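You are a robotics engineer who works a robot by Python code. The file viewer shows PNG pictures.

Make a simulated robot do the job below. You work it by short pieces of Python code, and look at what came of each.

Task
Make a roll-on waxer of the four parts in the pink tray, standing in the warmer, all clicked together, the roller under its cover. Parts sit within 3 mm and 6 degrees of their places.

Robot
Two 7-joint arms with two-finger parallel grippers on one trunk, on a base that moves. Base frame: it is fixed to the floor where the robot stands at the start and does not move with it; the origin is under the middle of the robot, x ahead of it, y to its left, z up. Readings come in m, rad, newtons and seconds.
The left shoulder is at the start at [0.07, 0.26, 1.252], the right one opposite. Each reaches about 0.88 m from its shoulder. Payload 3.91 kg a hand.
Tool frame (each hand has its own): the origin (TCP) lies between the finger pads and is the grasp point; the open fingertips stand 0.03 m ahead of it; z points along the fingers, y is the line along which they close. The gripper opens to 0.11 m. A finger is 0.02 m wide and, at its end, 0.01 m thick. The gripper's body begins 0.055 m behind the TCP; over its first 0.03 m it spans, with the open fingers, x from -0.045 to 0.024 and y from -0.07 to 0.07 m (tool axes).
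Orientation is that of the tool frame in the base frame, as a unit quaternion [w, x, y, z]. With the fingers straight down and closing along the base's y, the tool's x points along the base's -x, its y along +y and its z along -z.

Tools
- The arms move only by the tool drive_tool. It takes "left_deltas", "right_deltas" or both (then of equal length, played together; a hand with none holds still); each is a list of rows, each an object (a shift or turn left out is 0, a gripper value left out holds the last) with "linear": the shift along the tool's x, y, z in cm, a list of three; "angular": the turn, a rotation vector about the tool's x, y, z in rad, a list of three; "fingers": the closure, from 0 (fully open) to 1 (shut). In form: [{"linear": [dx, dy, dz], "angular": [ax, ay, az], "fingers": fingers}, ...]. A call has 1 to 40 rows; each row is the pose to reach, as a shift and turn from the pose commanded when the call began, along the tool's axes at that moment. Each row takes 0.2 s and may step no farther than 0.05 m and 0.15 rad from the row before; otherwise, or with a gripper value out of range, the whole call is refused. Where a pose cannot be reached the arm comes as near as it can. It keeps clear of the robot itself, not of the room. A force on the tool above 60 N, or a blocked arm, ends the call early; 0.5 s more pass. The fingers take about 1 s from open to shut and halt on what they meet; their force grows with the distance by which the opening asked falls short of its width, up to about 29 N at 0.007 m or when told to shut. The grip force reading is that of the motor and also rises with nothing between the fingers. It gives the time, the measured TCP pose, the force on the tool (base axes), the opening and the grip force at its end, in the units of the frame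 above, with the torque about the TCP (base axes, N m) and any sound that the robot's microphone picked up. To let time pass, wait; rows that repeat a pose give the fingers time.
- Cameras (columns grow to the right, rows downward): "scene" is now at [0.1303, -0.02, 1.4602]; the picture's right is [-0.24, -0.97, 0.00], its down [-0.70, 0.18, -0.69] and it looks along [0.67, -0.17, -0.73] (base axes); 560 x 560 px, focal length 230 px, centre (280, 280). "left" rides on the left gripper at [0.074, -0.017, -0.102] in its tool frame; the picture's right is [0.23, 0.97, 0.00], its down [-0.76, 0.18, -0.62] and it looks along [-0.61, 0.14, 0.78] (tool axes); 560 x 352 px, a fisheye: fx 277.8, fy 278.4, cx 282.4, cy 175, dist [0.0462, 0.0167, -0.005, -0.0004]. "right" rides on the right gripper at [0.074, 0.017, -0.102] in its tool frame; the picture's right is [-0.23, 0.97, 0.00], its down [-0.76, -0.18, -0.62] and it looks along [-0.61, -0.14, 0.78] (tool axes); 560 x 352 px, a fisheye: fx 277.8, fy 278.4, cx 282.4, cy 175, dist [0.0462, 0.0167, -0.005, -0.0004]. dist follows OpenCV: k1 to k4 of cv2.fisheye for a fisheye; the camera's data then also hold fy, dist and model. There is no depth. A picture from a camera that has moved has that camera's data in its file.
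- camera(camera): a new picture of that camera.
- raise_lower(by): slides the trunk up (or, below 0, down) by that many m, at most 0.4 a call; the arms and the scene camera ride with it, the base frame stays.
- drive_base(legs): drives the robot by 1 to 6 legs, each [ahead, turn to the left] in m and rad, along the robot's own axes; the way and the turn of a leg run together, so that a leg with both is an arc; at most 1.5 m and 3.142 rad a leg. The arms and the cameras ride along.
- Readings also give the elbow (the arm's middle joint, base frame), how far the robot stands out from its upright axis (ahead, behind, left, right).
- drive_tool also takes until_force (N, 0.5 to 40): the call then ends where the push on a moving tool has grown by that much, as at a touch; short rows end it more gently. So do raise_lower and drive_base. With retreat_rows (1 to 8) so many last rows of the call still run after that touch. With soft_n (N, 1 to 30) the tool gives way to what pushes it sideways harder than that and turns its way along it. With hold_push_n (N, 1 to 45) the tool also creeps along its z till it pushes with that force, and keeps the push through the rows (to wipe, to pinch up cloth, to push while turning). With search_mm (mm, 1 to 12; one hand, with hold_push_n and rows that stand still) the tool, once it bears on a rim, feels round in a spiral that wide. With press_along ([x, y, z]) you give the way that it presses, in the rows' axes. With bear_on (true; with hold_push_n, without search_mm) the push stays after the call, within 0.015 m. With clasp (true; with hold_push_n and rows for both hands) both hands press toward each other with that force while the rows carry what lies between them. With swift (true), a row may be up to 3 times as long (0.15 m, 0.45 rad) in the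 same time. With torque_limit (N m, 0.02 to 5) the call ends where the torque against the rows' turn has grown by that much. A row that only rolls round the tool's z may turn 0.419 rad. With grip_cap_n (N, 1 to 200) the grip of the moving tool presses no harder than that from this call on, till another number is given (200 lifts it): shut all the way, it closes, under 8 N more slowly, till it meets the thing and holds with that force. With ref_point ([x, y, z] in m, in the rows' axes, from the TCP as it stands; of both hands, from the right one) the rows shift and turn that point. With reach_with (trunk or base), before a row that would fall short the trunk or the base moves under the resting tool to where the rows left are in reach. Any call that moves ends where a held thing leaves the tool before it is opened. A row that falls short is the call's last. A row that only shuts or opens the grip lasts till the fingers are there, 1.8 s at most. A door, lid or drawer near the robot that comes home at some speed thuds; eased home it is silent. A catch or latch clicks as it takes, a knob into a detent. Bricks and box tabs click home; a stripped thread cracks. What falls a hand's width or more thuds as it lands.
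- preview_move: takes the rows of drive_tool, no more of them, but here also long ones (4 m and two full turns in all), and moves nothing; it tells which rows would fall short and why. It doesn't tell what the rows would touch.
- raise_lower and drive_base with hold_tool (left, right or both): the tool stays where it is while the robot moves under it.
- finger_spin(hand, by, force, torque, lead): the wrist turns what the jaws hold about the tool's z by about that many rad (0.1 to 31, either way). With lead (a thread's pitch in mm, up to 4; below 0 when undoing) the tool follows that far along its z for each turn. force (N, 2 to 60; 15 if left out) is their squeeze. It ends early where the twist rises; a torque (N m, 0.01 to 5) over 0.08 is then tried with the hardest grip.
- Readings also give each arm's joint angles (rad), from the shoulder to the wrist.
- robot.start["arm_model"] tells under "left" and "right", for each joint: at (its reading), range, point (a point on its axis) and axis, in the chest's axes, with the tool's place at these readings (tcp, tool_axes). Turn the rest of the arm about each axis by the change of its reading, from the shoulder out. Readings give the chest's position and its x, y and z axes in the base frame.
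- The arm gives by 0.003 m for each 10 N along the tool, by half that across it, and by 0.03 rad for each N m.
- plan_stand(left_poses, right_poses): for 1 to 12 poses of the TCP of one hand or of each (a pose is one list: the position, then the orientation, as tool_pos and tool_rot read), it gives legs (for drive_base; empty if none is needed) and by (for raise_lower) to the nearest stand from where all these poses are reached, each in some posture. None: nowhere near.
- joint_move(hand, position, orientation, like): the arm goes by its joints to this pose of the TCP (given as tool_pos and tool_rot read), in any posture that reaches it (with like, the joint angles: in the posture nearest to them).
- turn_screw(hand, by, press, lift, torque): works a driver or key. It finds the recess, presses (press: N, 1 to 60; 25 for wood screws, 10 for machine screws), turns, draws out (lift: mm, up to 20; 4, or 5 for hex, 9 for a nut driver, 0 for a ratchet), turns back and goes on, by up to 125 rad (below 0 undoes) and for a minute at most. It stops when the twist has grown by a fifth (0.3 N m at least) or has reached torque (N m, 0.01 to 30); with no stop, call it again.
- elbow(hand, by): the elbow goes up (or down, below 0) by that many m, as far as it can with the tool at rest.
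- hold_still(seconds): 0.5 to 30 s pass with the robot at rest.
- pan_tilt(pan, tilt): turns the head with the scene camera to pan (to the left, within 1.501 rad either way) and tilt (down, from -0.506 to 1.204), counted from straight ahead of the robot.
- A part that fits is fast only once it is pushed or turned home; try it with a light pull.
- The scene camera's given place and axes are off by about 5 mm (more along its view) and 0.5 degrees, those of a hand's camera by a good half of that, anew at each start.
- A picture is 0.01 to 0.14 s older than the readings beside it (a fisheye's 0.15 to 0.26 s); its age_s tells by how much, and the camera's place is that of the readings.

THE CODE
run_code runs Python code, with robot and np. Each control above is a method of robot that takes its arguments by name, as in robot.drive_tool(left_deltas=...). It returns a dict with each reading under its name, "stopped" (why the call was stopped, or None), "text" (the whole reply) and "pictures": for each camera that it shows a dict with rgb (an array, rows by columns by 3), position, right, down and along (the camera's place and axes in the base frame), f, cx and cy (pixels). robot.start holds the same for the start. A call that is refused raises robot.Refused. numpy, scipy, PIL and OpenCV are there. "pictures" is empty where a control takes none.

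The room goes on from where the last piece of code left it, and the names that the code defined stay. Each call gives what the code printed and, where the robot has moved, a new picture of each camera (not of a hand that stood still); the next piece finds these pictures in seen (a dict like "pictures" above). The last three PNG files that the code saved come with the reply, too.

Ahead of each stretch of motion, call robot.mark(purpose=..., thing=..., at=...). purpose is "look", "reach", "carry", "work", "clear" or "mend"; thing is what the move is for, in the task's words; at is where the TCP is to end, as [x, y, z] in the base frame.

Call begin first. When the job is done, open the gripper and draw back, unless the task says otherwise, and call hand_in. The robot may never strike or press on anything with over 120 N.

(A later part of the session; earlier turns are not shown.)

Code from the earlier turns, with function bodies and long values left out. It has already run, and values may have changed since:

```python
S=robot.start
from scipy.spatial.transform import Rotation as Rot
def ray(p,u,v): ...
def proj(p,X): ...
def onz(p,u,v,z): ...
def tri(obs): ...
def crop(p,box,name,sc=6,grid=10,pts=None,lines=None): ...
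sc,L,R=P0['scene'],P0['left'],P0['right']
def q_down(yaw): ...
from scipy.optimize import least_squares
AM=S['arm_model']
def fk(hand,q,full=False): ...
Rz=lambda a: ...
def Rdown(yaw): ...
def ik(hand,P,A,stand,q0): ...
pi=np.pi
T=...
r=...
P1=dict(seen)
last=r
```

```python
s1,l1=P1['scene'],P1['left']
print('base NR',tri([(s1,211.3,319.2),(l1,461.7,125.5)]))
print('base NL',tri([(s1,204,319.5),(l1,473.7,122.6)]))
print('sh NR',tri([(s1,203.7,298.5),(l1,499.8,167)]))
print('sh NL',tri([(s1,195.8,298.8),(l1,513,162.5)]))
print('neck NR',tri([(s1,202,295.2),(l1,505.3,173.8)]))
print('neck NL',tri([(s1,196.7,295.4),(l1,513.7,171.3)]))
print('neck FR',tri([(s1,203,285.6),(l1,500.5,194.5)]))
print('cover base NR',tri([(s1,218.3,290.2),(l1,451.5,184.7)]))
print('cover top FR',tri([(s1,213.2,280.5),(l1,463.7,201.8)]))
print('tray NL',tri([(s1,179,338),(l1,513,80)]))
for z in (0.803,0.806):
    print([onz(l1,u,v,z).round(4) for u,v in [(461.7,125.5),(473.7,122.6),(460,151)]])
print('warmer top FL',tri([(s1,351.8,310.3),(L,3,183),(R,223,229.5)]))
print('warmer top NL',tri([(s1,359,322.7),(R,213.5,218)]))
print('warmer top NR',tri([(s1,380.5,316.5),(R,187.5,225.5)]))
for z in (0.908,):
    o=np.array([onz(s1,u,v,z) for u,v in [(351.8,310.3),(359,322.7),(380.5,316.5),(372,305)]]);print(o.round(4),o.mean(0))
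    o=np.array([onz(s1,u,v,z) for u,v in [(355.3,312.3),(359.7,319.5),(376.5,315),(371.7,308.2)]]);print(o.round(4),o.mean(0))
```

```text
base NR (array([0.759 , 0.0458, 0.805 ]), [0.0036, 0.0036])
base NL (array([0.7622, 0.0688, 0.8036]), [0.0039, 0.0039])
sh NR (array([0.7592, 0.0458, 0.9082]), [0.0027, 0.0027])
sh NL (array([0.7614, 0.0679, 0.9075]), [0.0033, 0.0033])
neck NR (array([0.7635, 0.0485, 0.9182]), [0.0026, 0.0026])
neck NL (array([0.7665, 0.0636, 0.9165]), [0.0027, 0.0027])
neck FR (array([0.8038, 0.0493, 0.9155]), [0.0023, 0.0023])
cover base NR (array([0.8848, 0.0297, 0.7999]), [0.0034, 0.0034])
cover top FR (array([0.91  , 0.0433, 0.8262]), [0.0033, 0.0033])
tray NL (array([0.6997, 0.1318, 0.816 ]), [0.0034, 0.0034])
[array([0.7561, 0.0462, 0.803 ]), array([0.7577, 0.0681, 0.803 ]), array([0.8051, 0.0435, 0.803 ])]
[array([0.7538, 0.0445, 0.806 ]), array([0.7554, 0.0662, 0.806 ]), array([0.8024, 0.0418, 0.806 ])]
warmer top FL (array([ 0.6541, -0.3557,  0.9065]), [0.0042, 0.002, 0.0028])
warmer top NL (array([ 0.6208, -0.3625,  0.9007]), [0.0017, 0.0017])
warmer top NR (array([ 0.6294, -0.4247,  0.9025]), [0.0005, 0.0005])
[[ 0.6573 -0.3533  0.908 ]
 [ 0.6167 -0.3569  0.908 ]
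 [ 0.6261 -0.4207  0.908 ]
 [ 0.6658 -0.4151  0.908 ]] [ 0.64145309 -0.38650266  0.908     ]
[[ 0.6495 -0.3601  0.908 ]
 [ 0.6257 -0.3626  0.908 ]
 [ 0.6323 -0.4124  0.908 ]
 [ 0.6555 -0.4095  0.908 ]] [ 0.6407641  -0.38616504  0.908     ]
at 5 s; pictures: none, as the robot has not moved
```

```python
def q2R(q): return Rot.from_quat([q[1],q[2],q[3],q[0]]).as_matrix()
def yaw_of(A): return np.arctan2(-A[1,0],-A[0,0])
CMD={}
def sync(r,hand='left'):
    CMD[hand]=[np.array(r[hand+'_tool_pos']),q2R(r[hand+'_tool_rot'])]
sync(last);sync(last,'right')
GAP={'left':0.11,'right':0.11}
def mkrows(hand,pts,A1=None,gap=None,turn=None,vmax=0.042,wmax=0.14,nmin=3,rot_span=(0,1),gap_span=(0,1),ramp=0.22):
    """pts: control points of a Bezier path from the commanded pose; turn: full yaw change if over pi"""
    p0,A0=CMD[hand]; C=np.array([p0]+[np.array(p,float) for p in pts]); A1=A0 if A1 is None else A1
    rv=Rot.from_matrix(A0.T@A1).as_rotvec()
    if turn is not None and np.sign(-rv[2])!=np.sign(turn):
        a=np.linalg.norm(rv); rv=rv/a*(a-2*pi)
    from scipy.interpolate import BSpline
    k=min(2,len(C)-1); kn=np.r_[[0]*k,np.linspace(0,1,len(C)-k+1),[1]*k]
    u=np.linspace(0,1,2001); X=BSpline(kn,C,k)(u)
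    s=np.r_[0,np.cumsum(np.linalg.norm(np.diff(X,axis=0),axis=1))]; fr=s/s[-1] if s[-1]>1e-6 else u
    w=np.clip((fr-rot_span[0])/(rot_span[1]-rot_span[0]),0,1)
    cost=np.r_[0,np.cumsum(np.maximum(np.maximum(np.diff(s)/vmax,np.diff(w)*np.linalg.norm(rv)/wmax),1e-9))]
    n=max(nmin,int(np.ceil(cost[-1]/(1-ramp))))
    t=np.arange(1,n+1)/n; vm=1/(1-ramp)
    e=np.where(t<ramp,vm*t*t/(2*ramp),np.where(t>1-ramp,1-vm*(1-t)**2/(2*ramp),vm*(t-ramp/2)))
    rows=[];way=[]
    for ei in e:
        uu=np.interp(ei*cost[-1],cost,u); p=np.array([np.interp(uu,u,X[:,j]) for j in range(3)]); ww=np.interp(uu,u,w); ff=np.interp(uu,u,fr)
        row={'linear':(A0.T@(p-p0)*100).tolist(),'angular':(rv*ww).tolist()}
        if gap is not None and ff>=gap_span[0]: row['fingers']=float(np.clip(1-gap/0.11,0,1))
        rows.append(row);way.append(p)
    return rows,np.array(way),A1
def show(r,hand='left'):
    A=q2R(r[hand+'_tool_rot'])
    print('t',r['time'],'stopped',r['stopped'],'pos',r[hand+'_tool_pos'],'yaw',round(yaw_of(A)%(2*pi),4),'z',A[:,2].round(4),'F',r[hand+'_force'],'T',r[hand+'_ft_torque'],'gap',r[hand+'_finger_gap'],r[hand+'_grip_force'],'q',r[hand+'_joint angles'])
    known=('time','left_','right_','trunk','robot x','stands','chest','head pan')
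    for l in r['text'].splitlines():
        if not l.startswith(known) or 'mean' in l: print('   >>',l)
def go(pts,A1=None,hand='left',opts={},**kw):
    global last
    rows,way,A1=mkrows(hand,pts,A1,**kw)
    r=robot.drive_tool(**{hand+'_deltas':rows},**opts); last=r
    if r['stopped']: sync(r,hand)
    else: CMD[hand]=[way[-1],A1]
    show(r,hand); return r
rows,way,_=mkrows('left',[[0.70,-0.08,1.04],[0.783,0.055,0.985]],Rdown(pi-0.05),gap=0.05,turn=1)
print(len(rows),rows[-1]); print(robot.preview_move(left_deltas=rows)['text'])
```

```text
34 {'linear': [-4.95604937901542, 31.076526403085435, 5.237974920815716], 'angular': [-0.003840739074803871, 9.60384857216724e-05, -3.6965252851827555], 'fingers': 0.5454545454545454}
every row is in reach
at 5 s; pictures: scene
```

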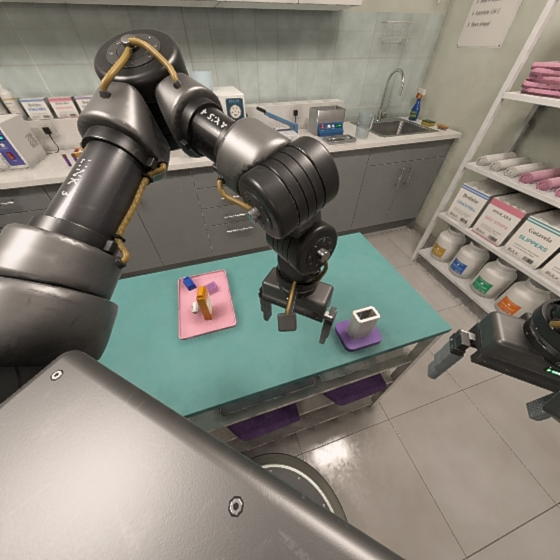

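```python
robot.mark(purpose='reach',thing='the wax cartridge',at=[0.783,0.055,0.92])
r=go([[0.70,-0.06,1.04],[0.783,0.055,0.975]],Rdown(pi-0.05),gap=0.055,turn=1,wmax=0.145,ramp=0.15)
```

```text
t 11.8 stopped None pos [0.7848, 0.0561, 0.9743] yaw 3.0856 z [-0.0061 -0.0018 -1.    ] F [0.5, -0.3, 0.1] T [-0.03, -0.01, 0.0] gap 0.055 0.0 q [2.126, 1.105, -2.201, 2.103, -1.34, 0.147, -0.077]
   >> left joints allow a turn about the tool's z of: [2.967, -2.967]
at 12 s; pictures: scene, left
```

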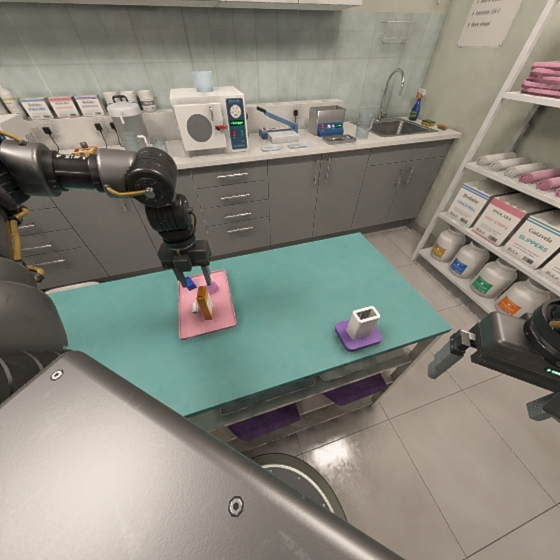

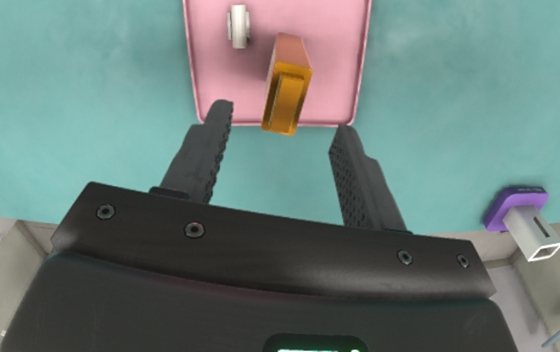

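```python
P2=dict(seen); l2=P2['left']
def boxl(c,yaw,L_,W,z0,z1,A=None):
    c=np.array([c[0],c[1],0.]); M=Rz(yaw)
    q=[np.array([a*L_/2,b*W/2,0]) for a,b in [(1,1),(1,-1),(-1,-1),(-1,1),(1,1)]]
    lo=np.array([c+M@x+[0,0,z0] for x in q]);hi=np.array([c+M@x+[0,0,z1] for x in q])
    return [lo,hi]+[np.array([lo[i],hi[i]]) for i in range(4)]
crop(l2,(215,0,335,145),'a.png',8,10)
crop(l2,(470,175,560,275),'b.png',9,10)
```

```text
at 12 s; pictures: a.png, b.png
```

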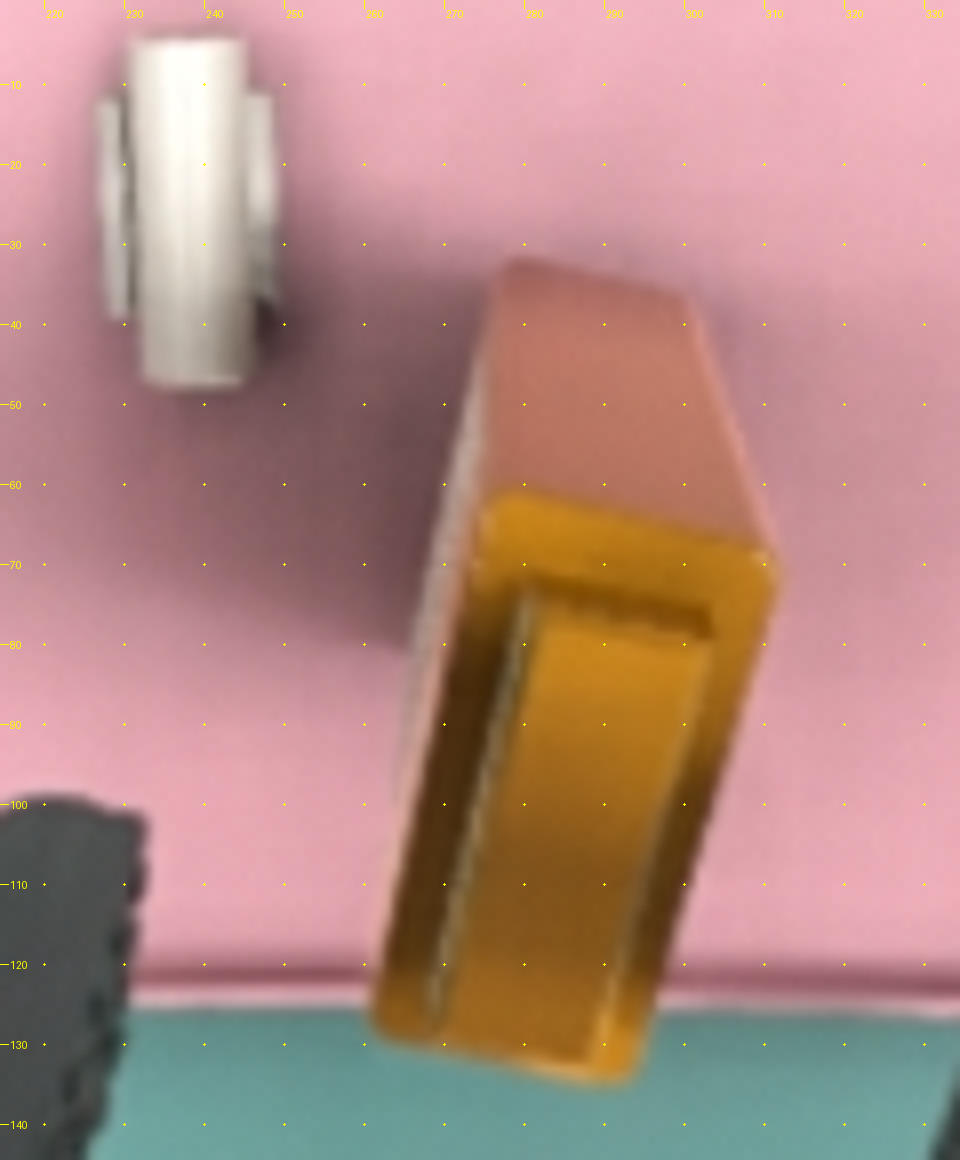

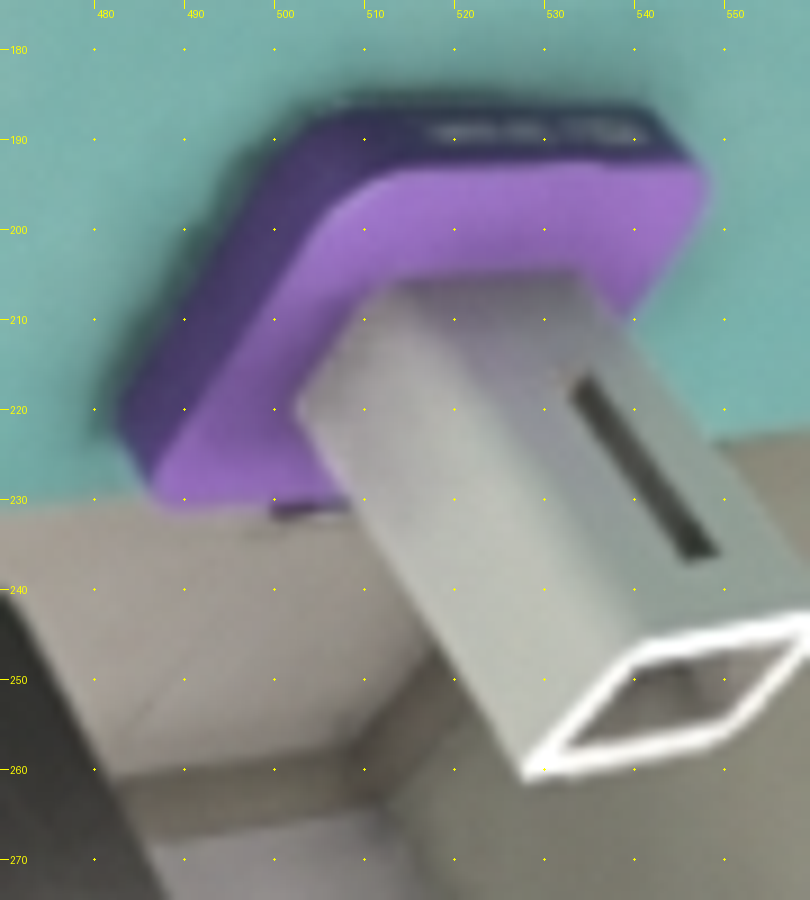

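```python
def adj(p,d):
    Rc=np.array([p['right'],p['down'],p['along']]).T
    q=dict(p); q['position']=np.asarray(p['position'])+Rc@d[:3]; R2=Rc@Rot.from_rotvec(d[3:]).as_matrix()
    q['right'],q['down'],q['along']=R2.T; return q
# parameters: name -> (init, prior sigma)
PAR=dict(cx=(0.783,.02),cy=(0.055,.02),cyaw=(-0.05,.2),cL=(0.05,.005),cW=(0.022,.003),z0=(0.804,.01),cH=(0.103,.01),nL=(0.04,.005),nW=(0.014,.003),nH=(0.009,.004),
 wx=(0.64,.02),wy=(-0.386,.02),wyaw=(0.14,.2),wL=(0.064,.005),wW=(0.038,.005),wz=(0.905,.01),iL=(0.052,.004),iW=(0.024,.004))
def pt(v,kind,a,b):
    if kind in('base','sh','neck'):
        L_,W=(v['nL'],v['nW']) if kind=='neck' else (v['cL'],v['cW'])
        z=v['z0']+(kind!='base')*v['cH']+(kind=='neck')*v['nH']
        return np.array([v['cx'],v['cy'],z])+Rz(v['cyaw'])@[a*L_/2,b*W/2,0]
    if kind in('wo','wi'):
        L_,W=(v['wL'],v['wW']) if kind=='wo' else (v['iL'],v['iW'])
        return np.array([v['wx'],v['wy'],v['wz']])+Rz(v['wyaw'])@[a*W/2,b*L_/2,0]
    return kind(v,a,b)
OBS=[]
def add(p,cam,kind,d,s=0.7):
    for k,uv in d.items():
        a,b=({'N':-1,'F':1}[k[0]],{'R':-1,'L':1}[k[1]]) if isinstance(k,str) else k
        OBS.append((p,cam,kind,a,b,np.array(uv,float),s))
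add(l2,'left','sh',dict(FL=(275.3,60.3),FR=(312.6,68.5),NR=(294,135.8),NL=(259.8,129)))
add(l2,'left','neck',dict(FL=(281.5,75.3),FR=(303.7,79.7),NR=(289,132.5),NL=(268.7,128.8)))
add(l2,'left','base',dict(FL=(277.3,31),FR=(301,36)))
add(l1,'left','base',dict(NR=(461.7,125.5),NL=(473.7,122.6),FR=(460,151)))
add(l1,'left','sh',dict(NR=(499.8,167),NL=(513,162.5),FR=(494,193)))
add(l1,'left','neck',dict(NR=(505.3,173.8),NL=(513.7,171.3),FR=(500.5,194.5)))
add(s1,'scene','base',dict(NR=(211.3,319.2),NL=(204,319.5)))
add(s1,'scene','sh',dict(NR=(203.7,298.5),NL=(195.8,298.8)))
add(s1,'scene','neck',dict(NR=(202,295.2),NL=(196.7,295.4),FR=(203,285.6)))
add(s1,'scene','wo',dict(FL=(352.2,310.6),NL=(359,322.2),NR=(380,316.3),FR=(372,305.5)))
add(s1,'scene','wi',dict(FL=(355,312.1),NL=(359.7,319.8),NR=(376.8,315.2),FR=(371.7,307.9)))
add(l2,'left','wo',dict(NL=(527,261.5),FL=(540,246),NR=(551,257)),1)
add(L,'left','wo',dict(FL=(3,183)),1)
add(R,'right','wo',dict(FL=(223,229.5),NL=(213.5,218),NR=(187.5,225.5)),1)
CAMS=['left','right','scene']
def BA(verbose=True):
    global V,D
    names=list(PAR); x0=np.r_[[PAR[n][0] for n in names],np.zeros(18)]
    sg=np.r_[[PAR[n][1] for n in names],[.002,.002,.003,.005,.005,.005]*2,[.004,.004,.006,.009,.009,.009]]
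    def un(x): return dict(zip(names,x)),{c:x[len(names)+6*i:len(names)+6*i+6] for i,c in enumerate(CAMS)}
    def f(y):
        x=x0+y*sg; v,d=un(x); cache={}; out=[]
        for p,cam,kind,a,b,uv,s in OBS:
            if id(p) not in cache: cache[id(p)]=adj(p,d[cam])
            out.append((proj(cache[id(p)],pt(v,kind,a,b))[0]-uv)/s)
        return np.r_[np.concatenate(out),y]
    r=least_squares(f,np.zeros(len(x0)),loss='soft_l1',f_scale=2); V,D=un(x0+r.x*sg)
    sd=np.sqrt(np.diag(np.linalg.inv(r.jac.T@r.jac)))*sg
    if verbose:
        print({n:(round(float(V[n]),4),round(float(sd[i]),4)) for i,n in enumerate(names)})
        for i,c in enumerate(CAMS): print(c,D[c].round(4),sd[len(names)+6*i:len(names)+6*i+6].round(4))
        e=r.fun[:2*len(OBS)].reshape(-1,2); print('rms',np.sqrt((e**2).mean()),'worst',[(i,OBS[i][5].tolist(),e[i].round(1).tolist()) for i in np.argsort(-np.abs(e).max(1))[:4]])
BA()
crop(adj(l2,D['left']),(180,20,400,200),'a.png',5,10,pts=[np.array(r['left_tool_pos'])+q2R(r['left_tool_rot'])@[x,y,0.03] for x in(-.01,0,.01) for y in(-.0275,.0275)],lines=boxl((V['cx'],V['cy']),V['cyaw'],V['cL'],V['cW'],V['z0'],V['z0']+V['cH']))
```

```text
{'cx': (0.785, 0.0007), 'cy': (0.0542, 0.0011), 'cyaw': (-0.0449, 0.0073), 'cL': (0.0493, 0.0006), 'cW': (0.0232, 0.0004), 'z0': (0.8022, 0.003), 'cH': (0.1042, 0.0013), 'nL': (0.0374, 0.0006), 'nW': (0.0135, 0.0004), 'nH': (0.0083, 0.0006), 'wx': (0.6405, 0.0018), 'wy': (-0.3904, 0.0022), 'wyaw': (0.1497, 0.0175), 'wL': (0.0631, 0.0015), 'wW': (0.037, 0.0013), 'wz': (0.9061, 0.0025), 'iL': (0.0518, 0.0019), 'iW': (0.025, 0.0018)}
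left [-0.0001  0.0007  0.0035 -0.0028 -0.0007  0.0034] [0.0013 0.0016 0.0021 0.0031 0.0026 0.0031]
right [ 0.      0.0004 -0.0005 -0.0016 -0.0002 -0.0001] [0.0018 0.0018 0.0029 0.004  0.004  0.0049]
scene [ 0.0007  0.0001 -0.0025 -0.0031  0.0019 -0.0057] [0.0034 0.0033 0.004  0.0052 0.0048 0.0047]
rms 0.45383735846526096 worst [(np.int64(15), [494.0, 193.0], [-0.6, 1.8]), (np.int64(3), [259.8, 129.0], [1.4, -0.0]), (np.int64(14), [513.0, 162.5], [1.4, -0.0]), (np.int64(2), [294.0, 135.8], [-0.7, -0.9])]
at 12 s; pictures: a.png
```

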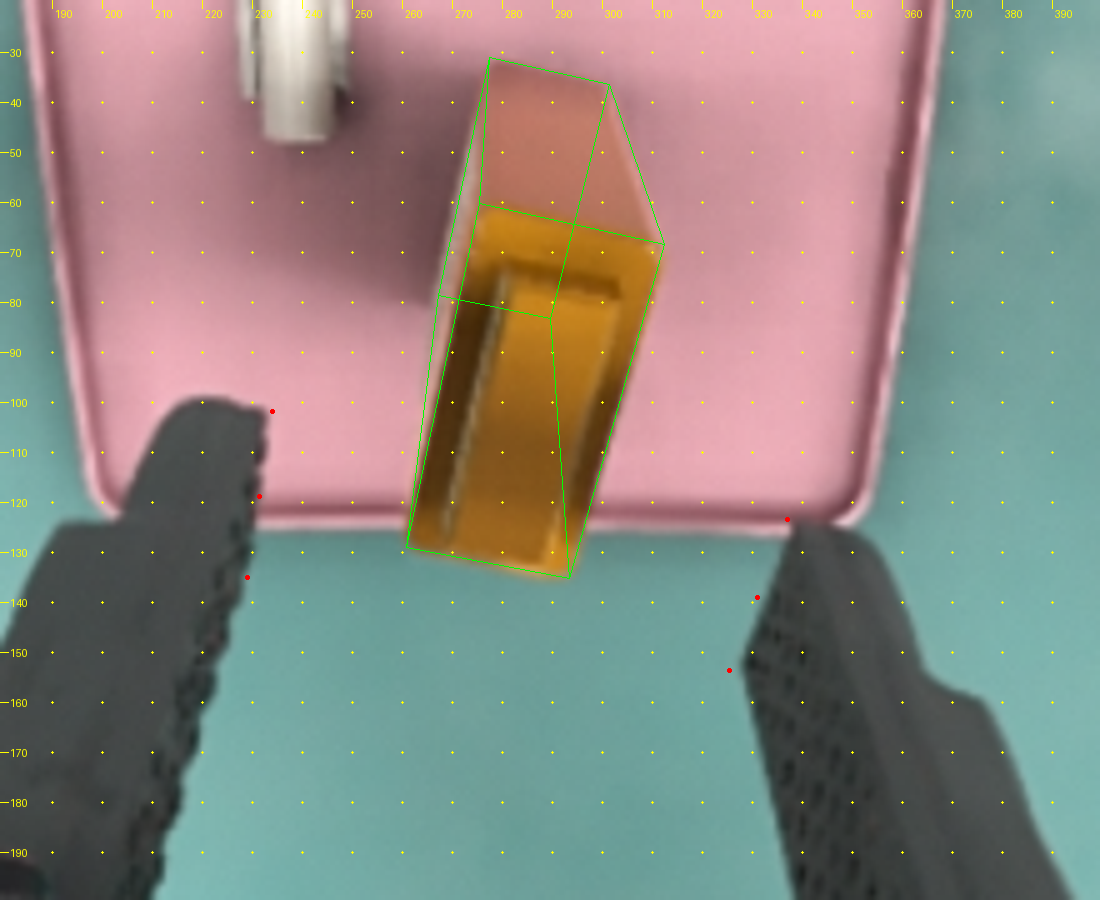

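```python
c=robot.camera(camera='left'); print(c['text'],c.keys())
def camR(p): return np.array([p['right'],p['down'],p['along']]).T
A=q2R(S['left_tool_rot']); print(A.T@(L['position']-np.array(S['left_tool_pos'])),A.T@camR(L))
A=q2R(last['left_tool_rot']); print(A.T@(l2['position']-np.array(last['left_tool_pos'])),A.T@camR(l2))
print(last['pictures'].keys(), l2['position'],c['pictures']['left']['position'])
```

```text
taken dict_keys(['stopped', 'text', 'taken', 'pictures'])
[ 0.07343545 -0.01765316 -0.1035    ] [[ 2.24951548e-01 -7.61954276e-01 -6.07380586e-01]
 [ 9.74451852e-01  1.76376446e-01  1.39685519e-01]
 [ 7.00000000e-04 -6.23200000e-01  7.82100000e-01]]
[ 0.07302184 -0.01742654 -0.10227349] [[ 0.23079362 -0.76242307 -0.60460444]
 [ 0.97301444  0.17958634  0.1450284 ]
 [-0.00196297 -0.62179514  0.78322074]]
dict_keys([]) [0.8593 0.0696 1.0761] [0.8593 0.0696 1.0761]
at 12 s; pictures: none, as the robot has not moved
```

```python
LOG=[(CMD['left'][0].copy(),CMD['left'][1].copy(),np.array(last['left_tool_pos']),q2R(last['left_tool_rot']))]
def log(r):
    if not r['stopped']:
        LOG.append((CMD['left'][0].copy(),CMD['left'][1].copy(),np.array(r['left_tool_pos']),q2R(r['left_tool_rot'])))
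        c,Ac,m,Am=LOG[-1]; print('   meas-cmd mm',((m-c)*1000).round(1),'rot',Rot.from_matrix(Am@Ac.T).as_rotvec().round(4))
def grip(gap,hand='left',**o):
    global last
    last=robot.drive_tool(**{hand+'_deltas':[{'fingers':float(np.clip(1-gap/0.11,0,1))}]},**o); show(last,hand); return last
robot.mark(purpose='reach',thing='the wax cartridge',at=[0.785,0.054,0.921])
r=go([[0.784,0.0537,0.921]],Rdown(pi-0.043),vmax=0.016); log(r)
if not r['stopped']:
    r=grip(0); log(r)
```

```text
t 13.1 stopped None pos [0.7851, 0.0527, 0.9209] yaw 3.0956 z [-0.002 -0.002 -1.   ] F [0.1, 0.6, -1.2] T [0.03, 0.01, 0.01] gap 0.055 0.0 q [1.977, 1.089, -2.217, 2.068, -1.237, 0.033, -0.084]
   >> left joints allow a turn about the tool's z of: [2.967, -2.967]
   meas-cmd mm [ 1.1 -1.  -0.1] rot [-0.002  0.002 -0.003]
t 14.0 stopped None pos [0.7853, 0.0526, 0.921] yaw 3.0956 z [-0.002 -0.002 -1.   ] F [0.4, 0.3, 1.1] T [0.01, 0.0, 0.0] gap 0.0234 29.0 q [1.976, 1.091, -2.215, 2.066, -1.237, 0.035, -0.086]
   >> left_mean force: [0.0, 0.03, 0.23]
   >> right_mean force: [-0.19, 0.12, -0.06]
   >> left joints allow a turn about the tool's z of: [2.967, -2.967]
   meas-cmd mm [ 1.3 -1.1  0. ] rot [-0.002  0.002 -0.003]
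at 14 s; pictures: scene, left
```

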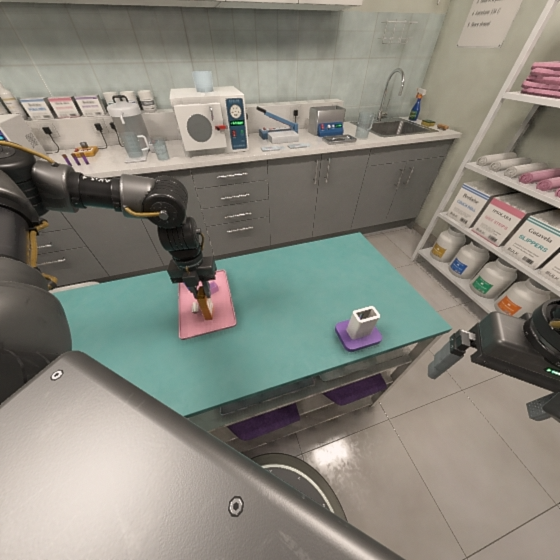

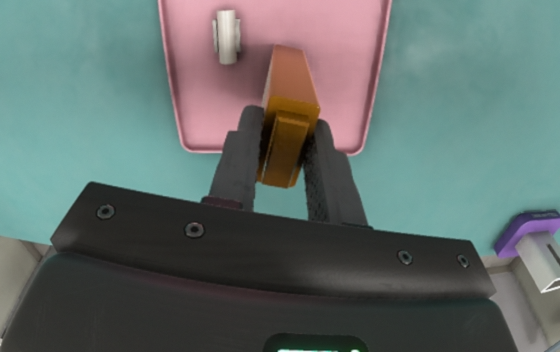

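```python
P3=dict(seen); l3=P3['left']; G_cart=last
WY=V['wyaw']+pi/2
robot.mark(purpose='carry',thing='the wax cartridge',at=[0.6405,-0.390,0.94])
r=go([[0.784,0.0537,1.02],[0.745,-0.27,1.055],[0.695,-0.367,1.05]],Rdown(WY),rot_span=(0.1,1)); log(r)
P4=dict(left=robot.camera(camera='left')['pictures']['left']); l4=P4['left']
```

```text
t 16.5 stopped stopped in row 11 (left hand): the held thing left the tool; the commanded pose is now the measured one pos [0.7435, -0.2222, 1.0455] yaw 2.1964 z [ 0.0018  0.0036 -1.    ] F [-0.7, -0.3, 0.2] T [0.03, 0.02, 0.0] gap 0.0002 22.7 q [2.07, 0.365, -2.039, 1.705, -1.237, 0.424, -0.604]
   >> left joints allow a turn about the tool's z of: [2.443, -3.665]
   >> heard: thud
   >> stopped in row 11 (left hand): the held thing left the tool; the commanded pose is now the measured one
at 17 s; pictures: scene, left
```

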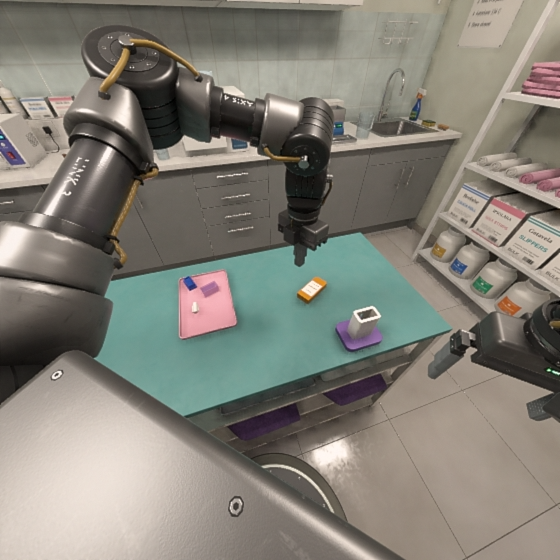

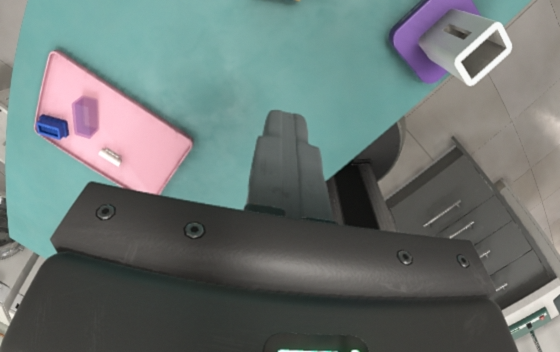

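```python
P4=dict(seen); l4=P4['left']; s4=P4['scene']
tp=lambda r,pts:[np.array(r['left_tool_pos'])+q2R(r['left_tool_rot'])@np.array(p) for p in pts]
crop(adj(l3,D['left']),(205,30,385,230),'a.png',6,10,pts=tp(G_cart,[[.01,y,z] for z in(0,.01,.02,.03) for y in(-.0117,.0117)]),lines=boxl((V['cx'],V['cy']),V['cyaw'],V['cL'],V['cW'],V['z0'],V['z0']+V['cH']))
crop(s4,(280,255,345,315),'b.png',14,5)
crop(adj(l4,D['left']),(20,80,140,180),'c.png',9,10)
```

```text
at 17 s; pictures: a.png, b.png, c.png
```

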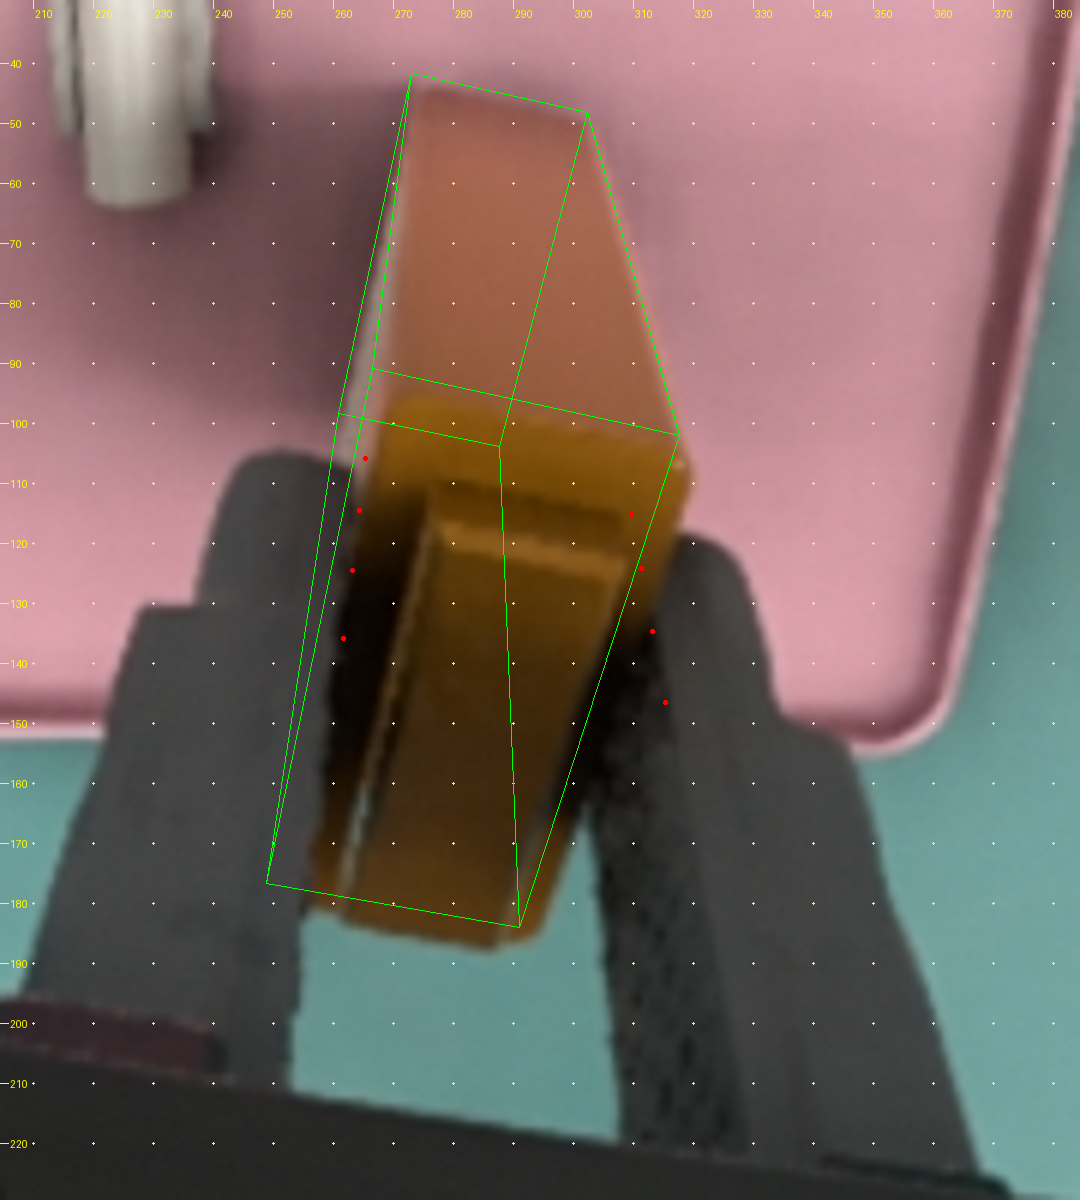

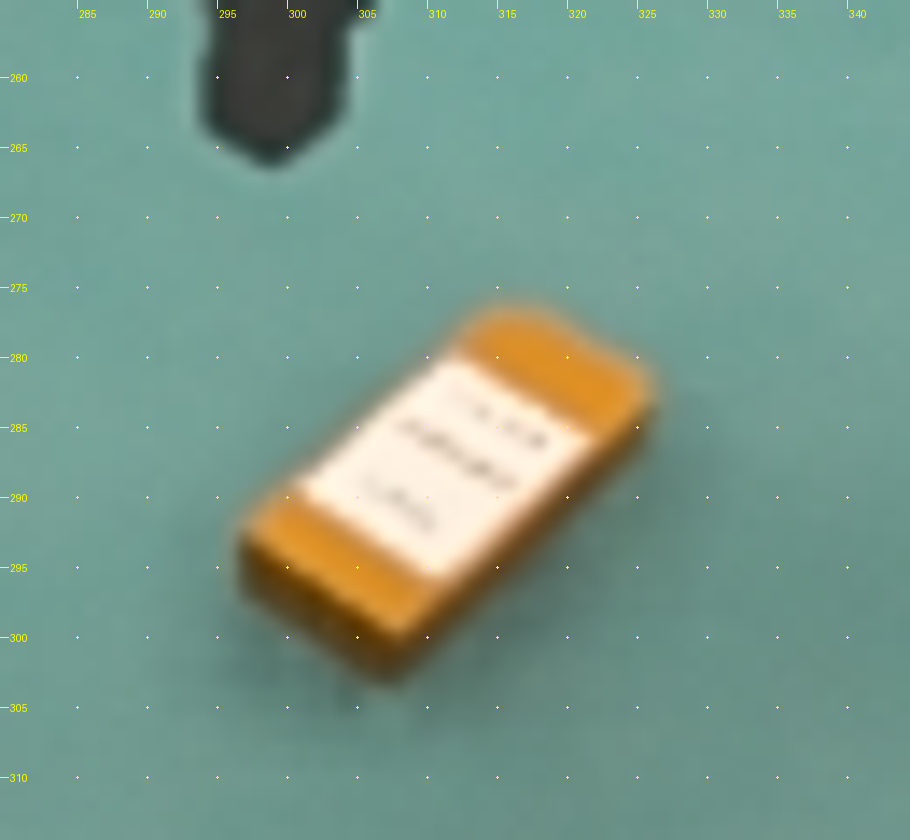

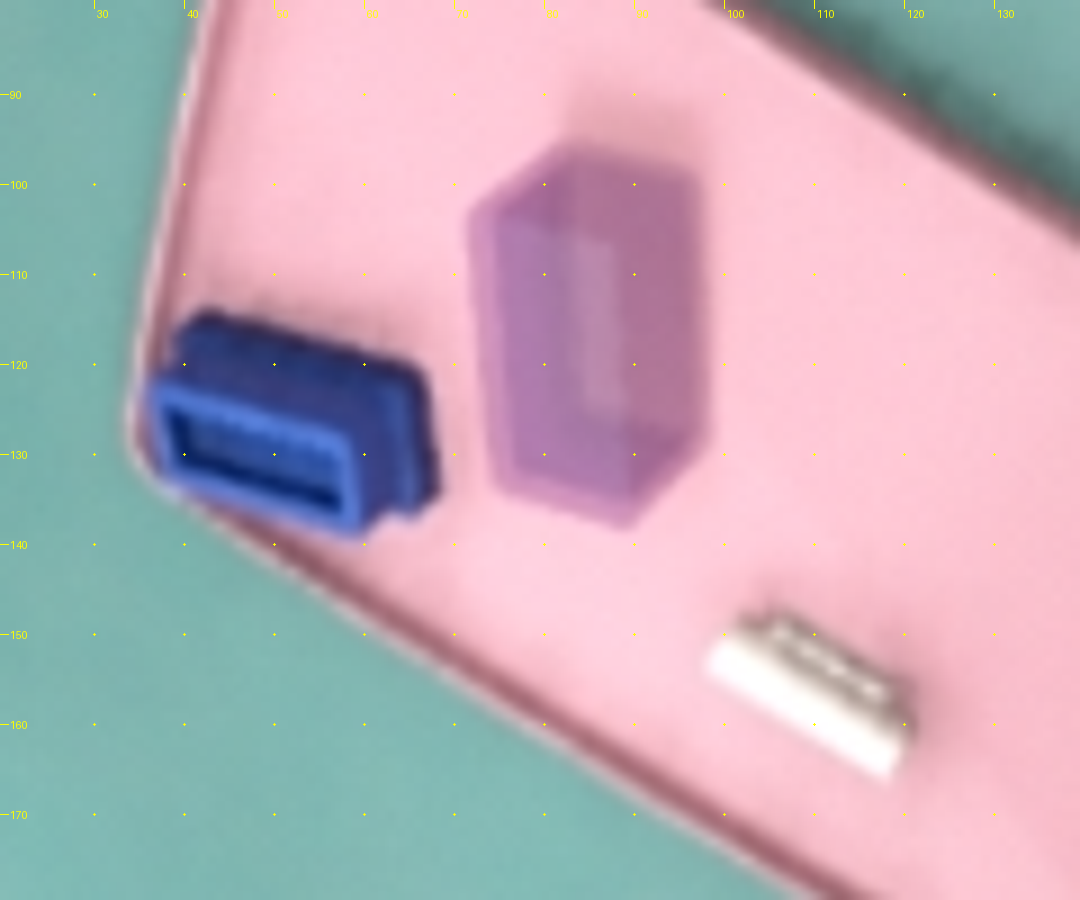

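```python
s4a=adj(s4,D['scene'])
o=np.array([onz(s4a,u,v,0.823) for u,v in [(296,292.3),(308,300.3),(326.7,282.5),(315,275.7)]]);print(o.round(4),o.mean(0))
d=(o[2]+o[3]-o[0]-o[1])/2;print(np.linalg.norm(d),np.arctan2(d[1],d[0]),np.linalg.norm(o[1]-o[0]),np.linalg.norm(o[2]-o[3]))
crop(adj(l4,D['left']),(420,0,530,100),'a.png',10,10)
crop(adj(l4,D['left']),(230,0,350,150),'b.png',7,10,pts=tp(last,[[.01,y,.03] for y in(-.01,0,.01)]))
crop(P1['left'],(350,120,470,250),'c.png',8,10)
print(last['text'])
```

```text
[[ 0.8128 -0.2373  0.823 ]
 [ 0.7729 -0.2693  0.823 ]
 [ 0.8415 -0.3539  0.823 ]
 [ 0.8807 -0.3217  0.823 ]] [ 0.82697287 -0.2955358   0.823     ]
0.10860951369759801 -0.8911729282982119 0.05120294186319294 0.05067221106006012
time: 16.5
left_tool_pos: [0.7435, -0.2222, 1.0455]
left_tool_rot: [-0.002, 0.89, -0.455, 0.0]
left_force: [-0.7, -0.3, 0.2]
left_ft_torque: [0.03, 0.02, 0.0]
left_finger_gap: 0.0002
left_grip_force: 22.7
left_joint angles: [2.07, 0.365, -2.039, 1.705, -1.237, 0.424, -0.604]
left_elbow: [0.7313, 0.0146, 1.3638]
right_tool_pos: [0.3856, -0.3987, 1.0995]
right_tool_rot: [0.001, 0.299, 0.954, 0.001]
right_force: [0.4, -1.1, -0.6]
right_ft_torque: [0.02, 0.02, 0.01]
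right_finger_gap: 0.1098
right_grip_force: 0.1
right_joint angles: [2.07, 0.487, -1.475, 2.452, -1.417, 0.527, -2.683]
right_elbow: [0.2674, -0.6157, 1.3708]
left joints allow a turn about the tool's z of: [2.443, -3.665]
trunk travel left (down, up): [-0.712, 0.228]
robot x, y, heading: [0.1912, -0.0605, -0.61]
stands out: [0.643, 0.284, 0.442, 0.481]
chest position: [0.1947, -0.0634, 1.2023]
chest axes: [[0.8201, -0.5723, -0.0008], [0.5723, 0.8201, 0.0018], [-0.0003, -0.0019, 1.0]]
head pan, tilt: [0.45, 0.801]
heard: thud
stopped in row 11 (left hand): the held thing left the tool; the commanded pose is now the measured one
at 17 s; pictures: a.png, b.png, c.png
```

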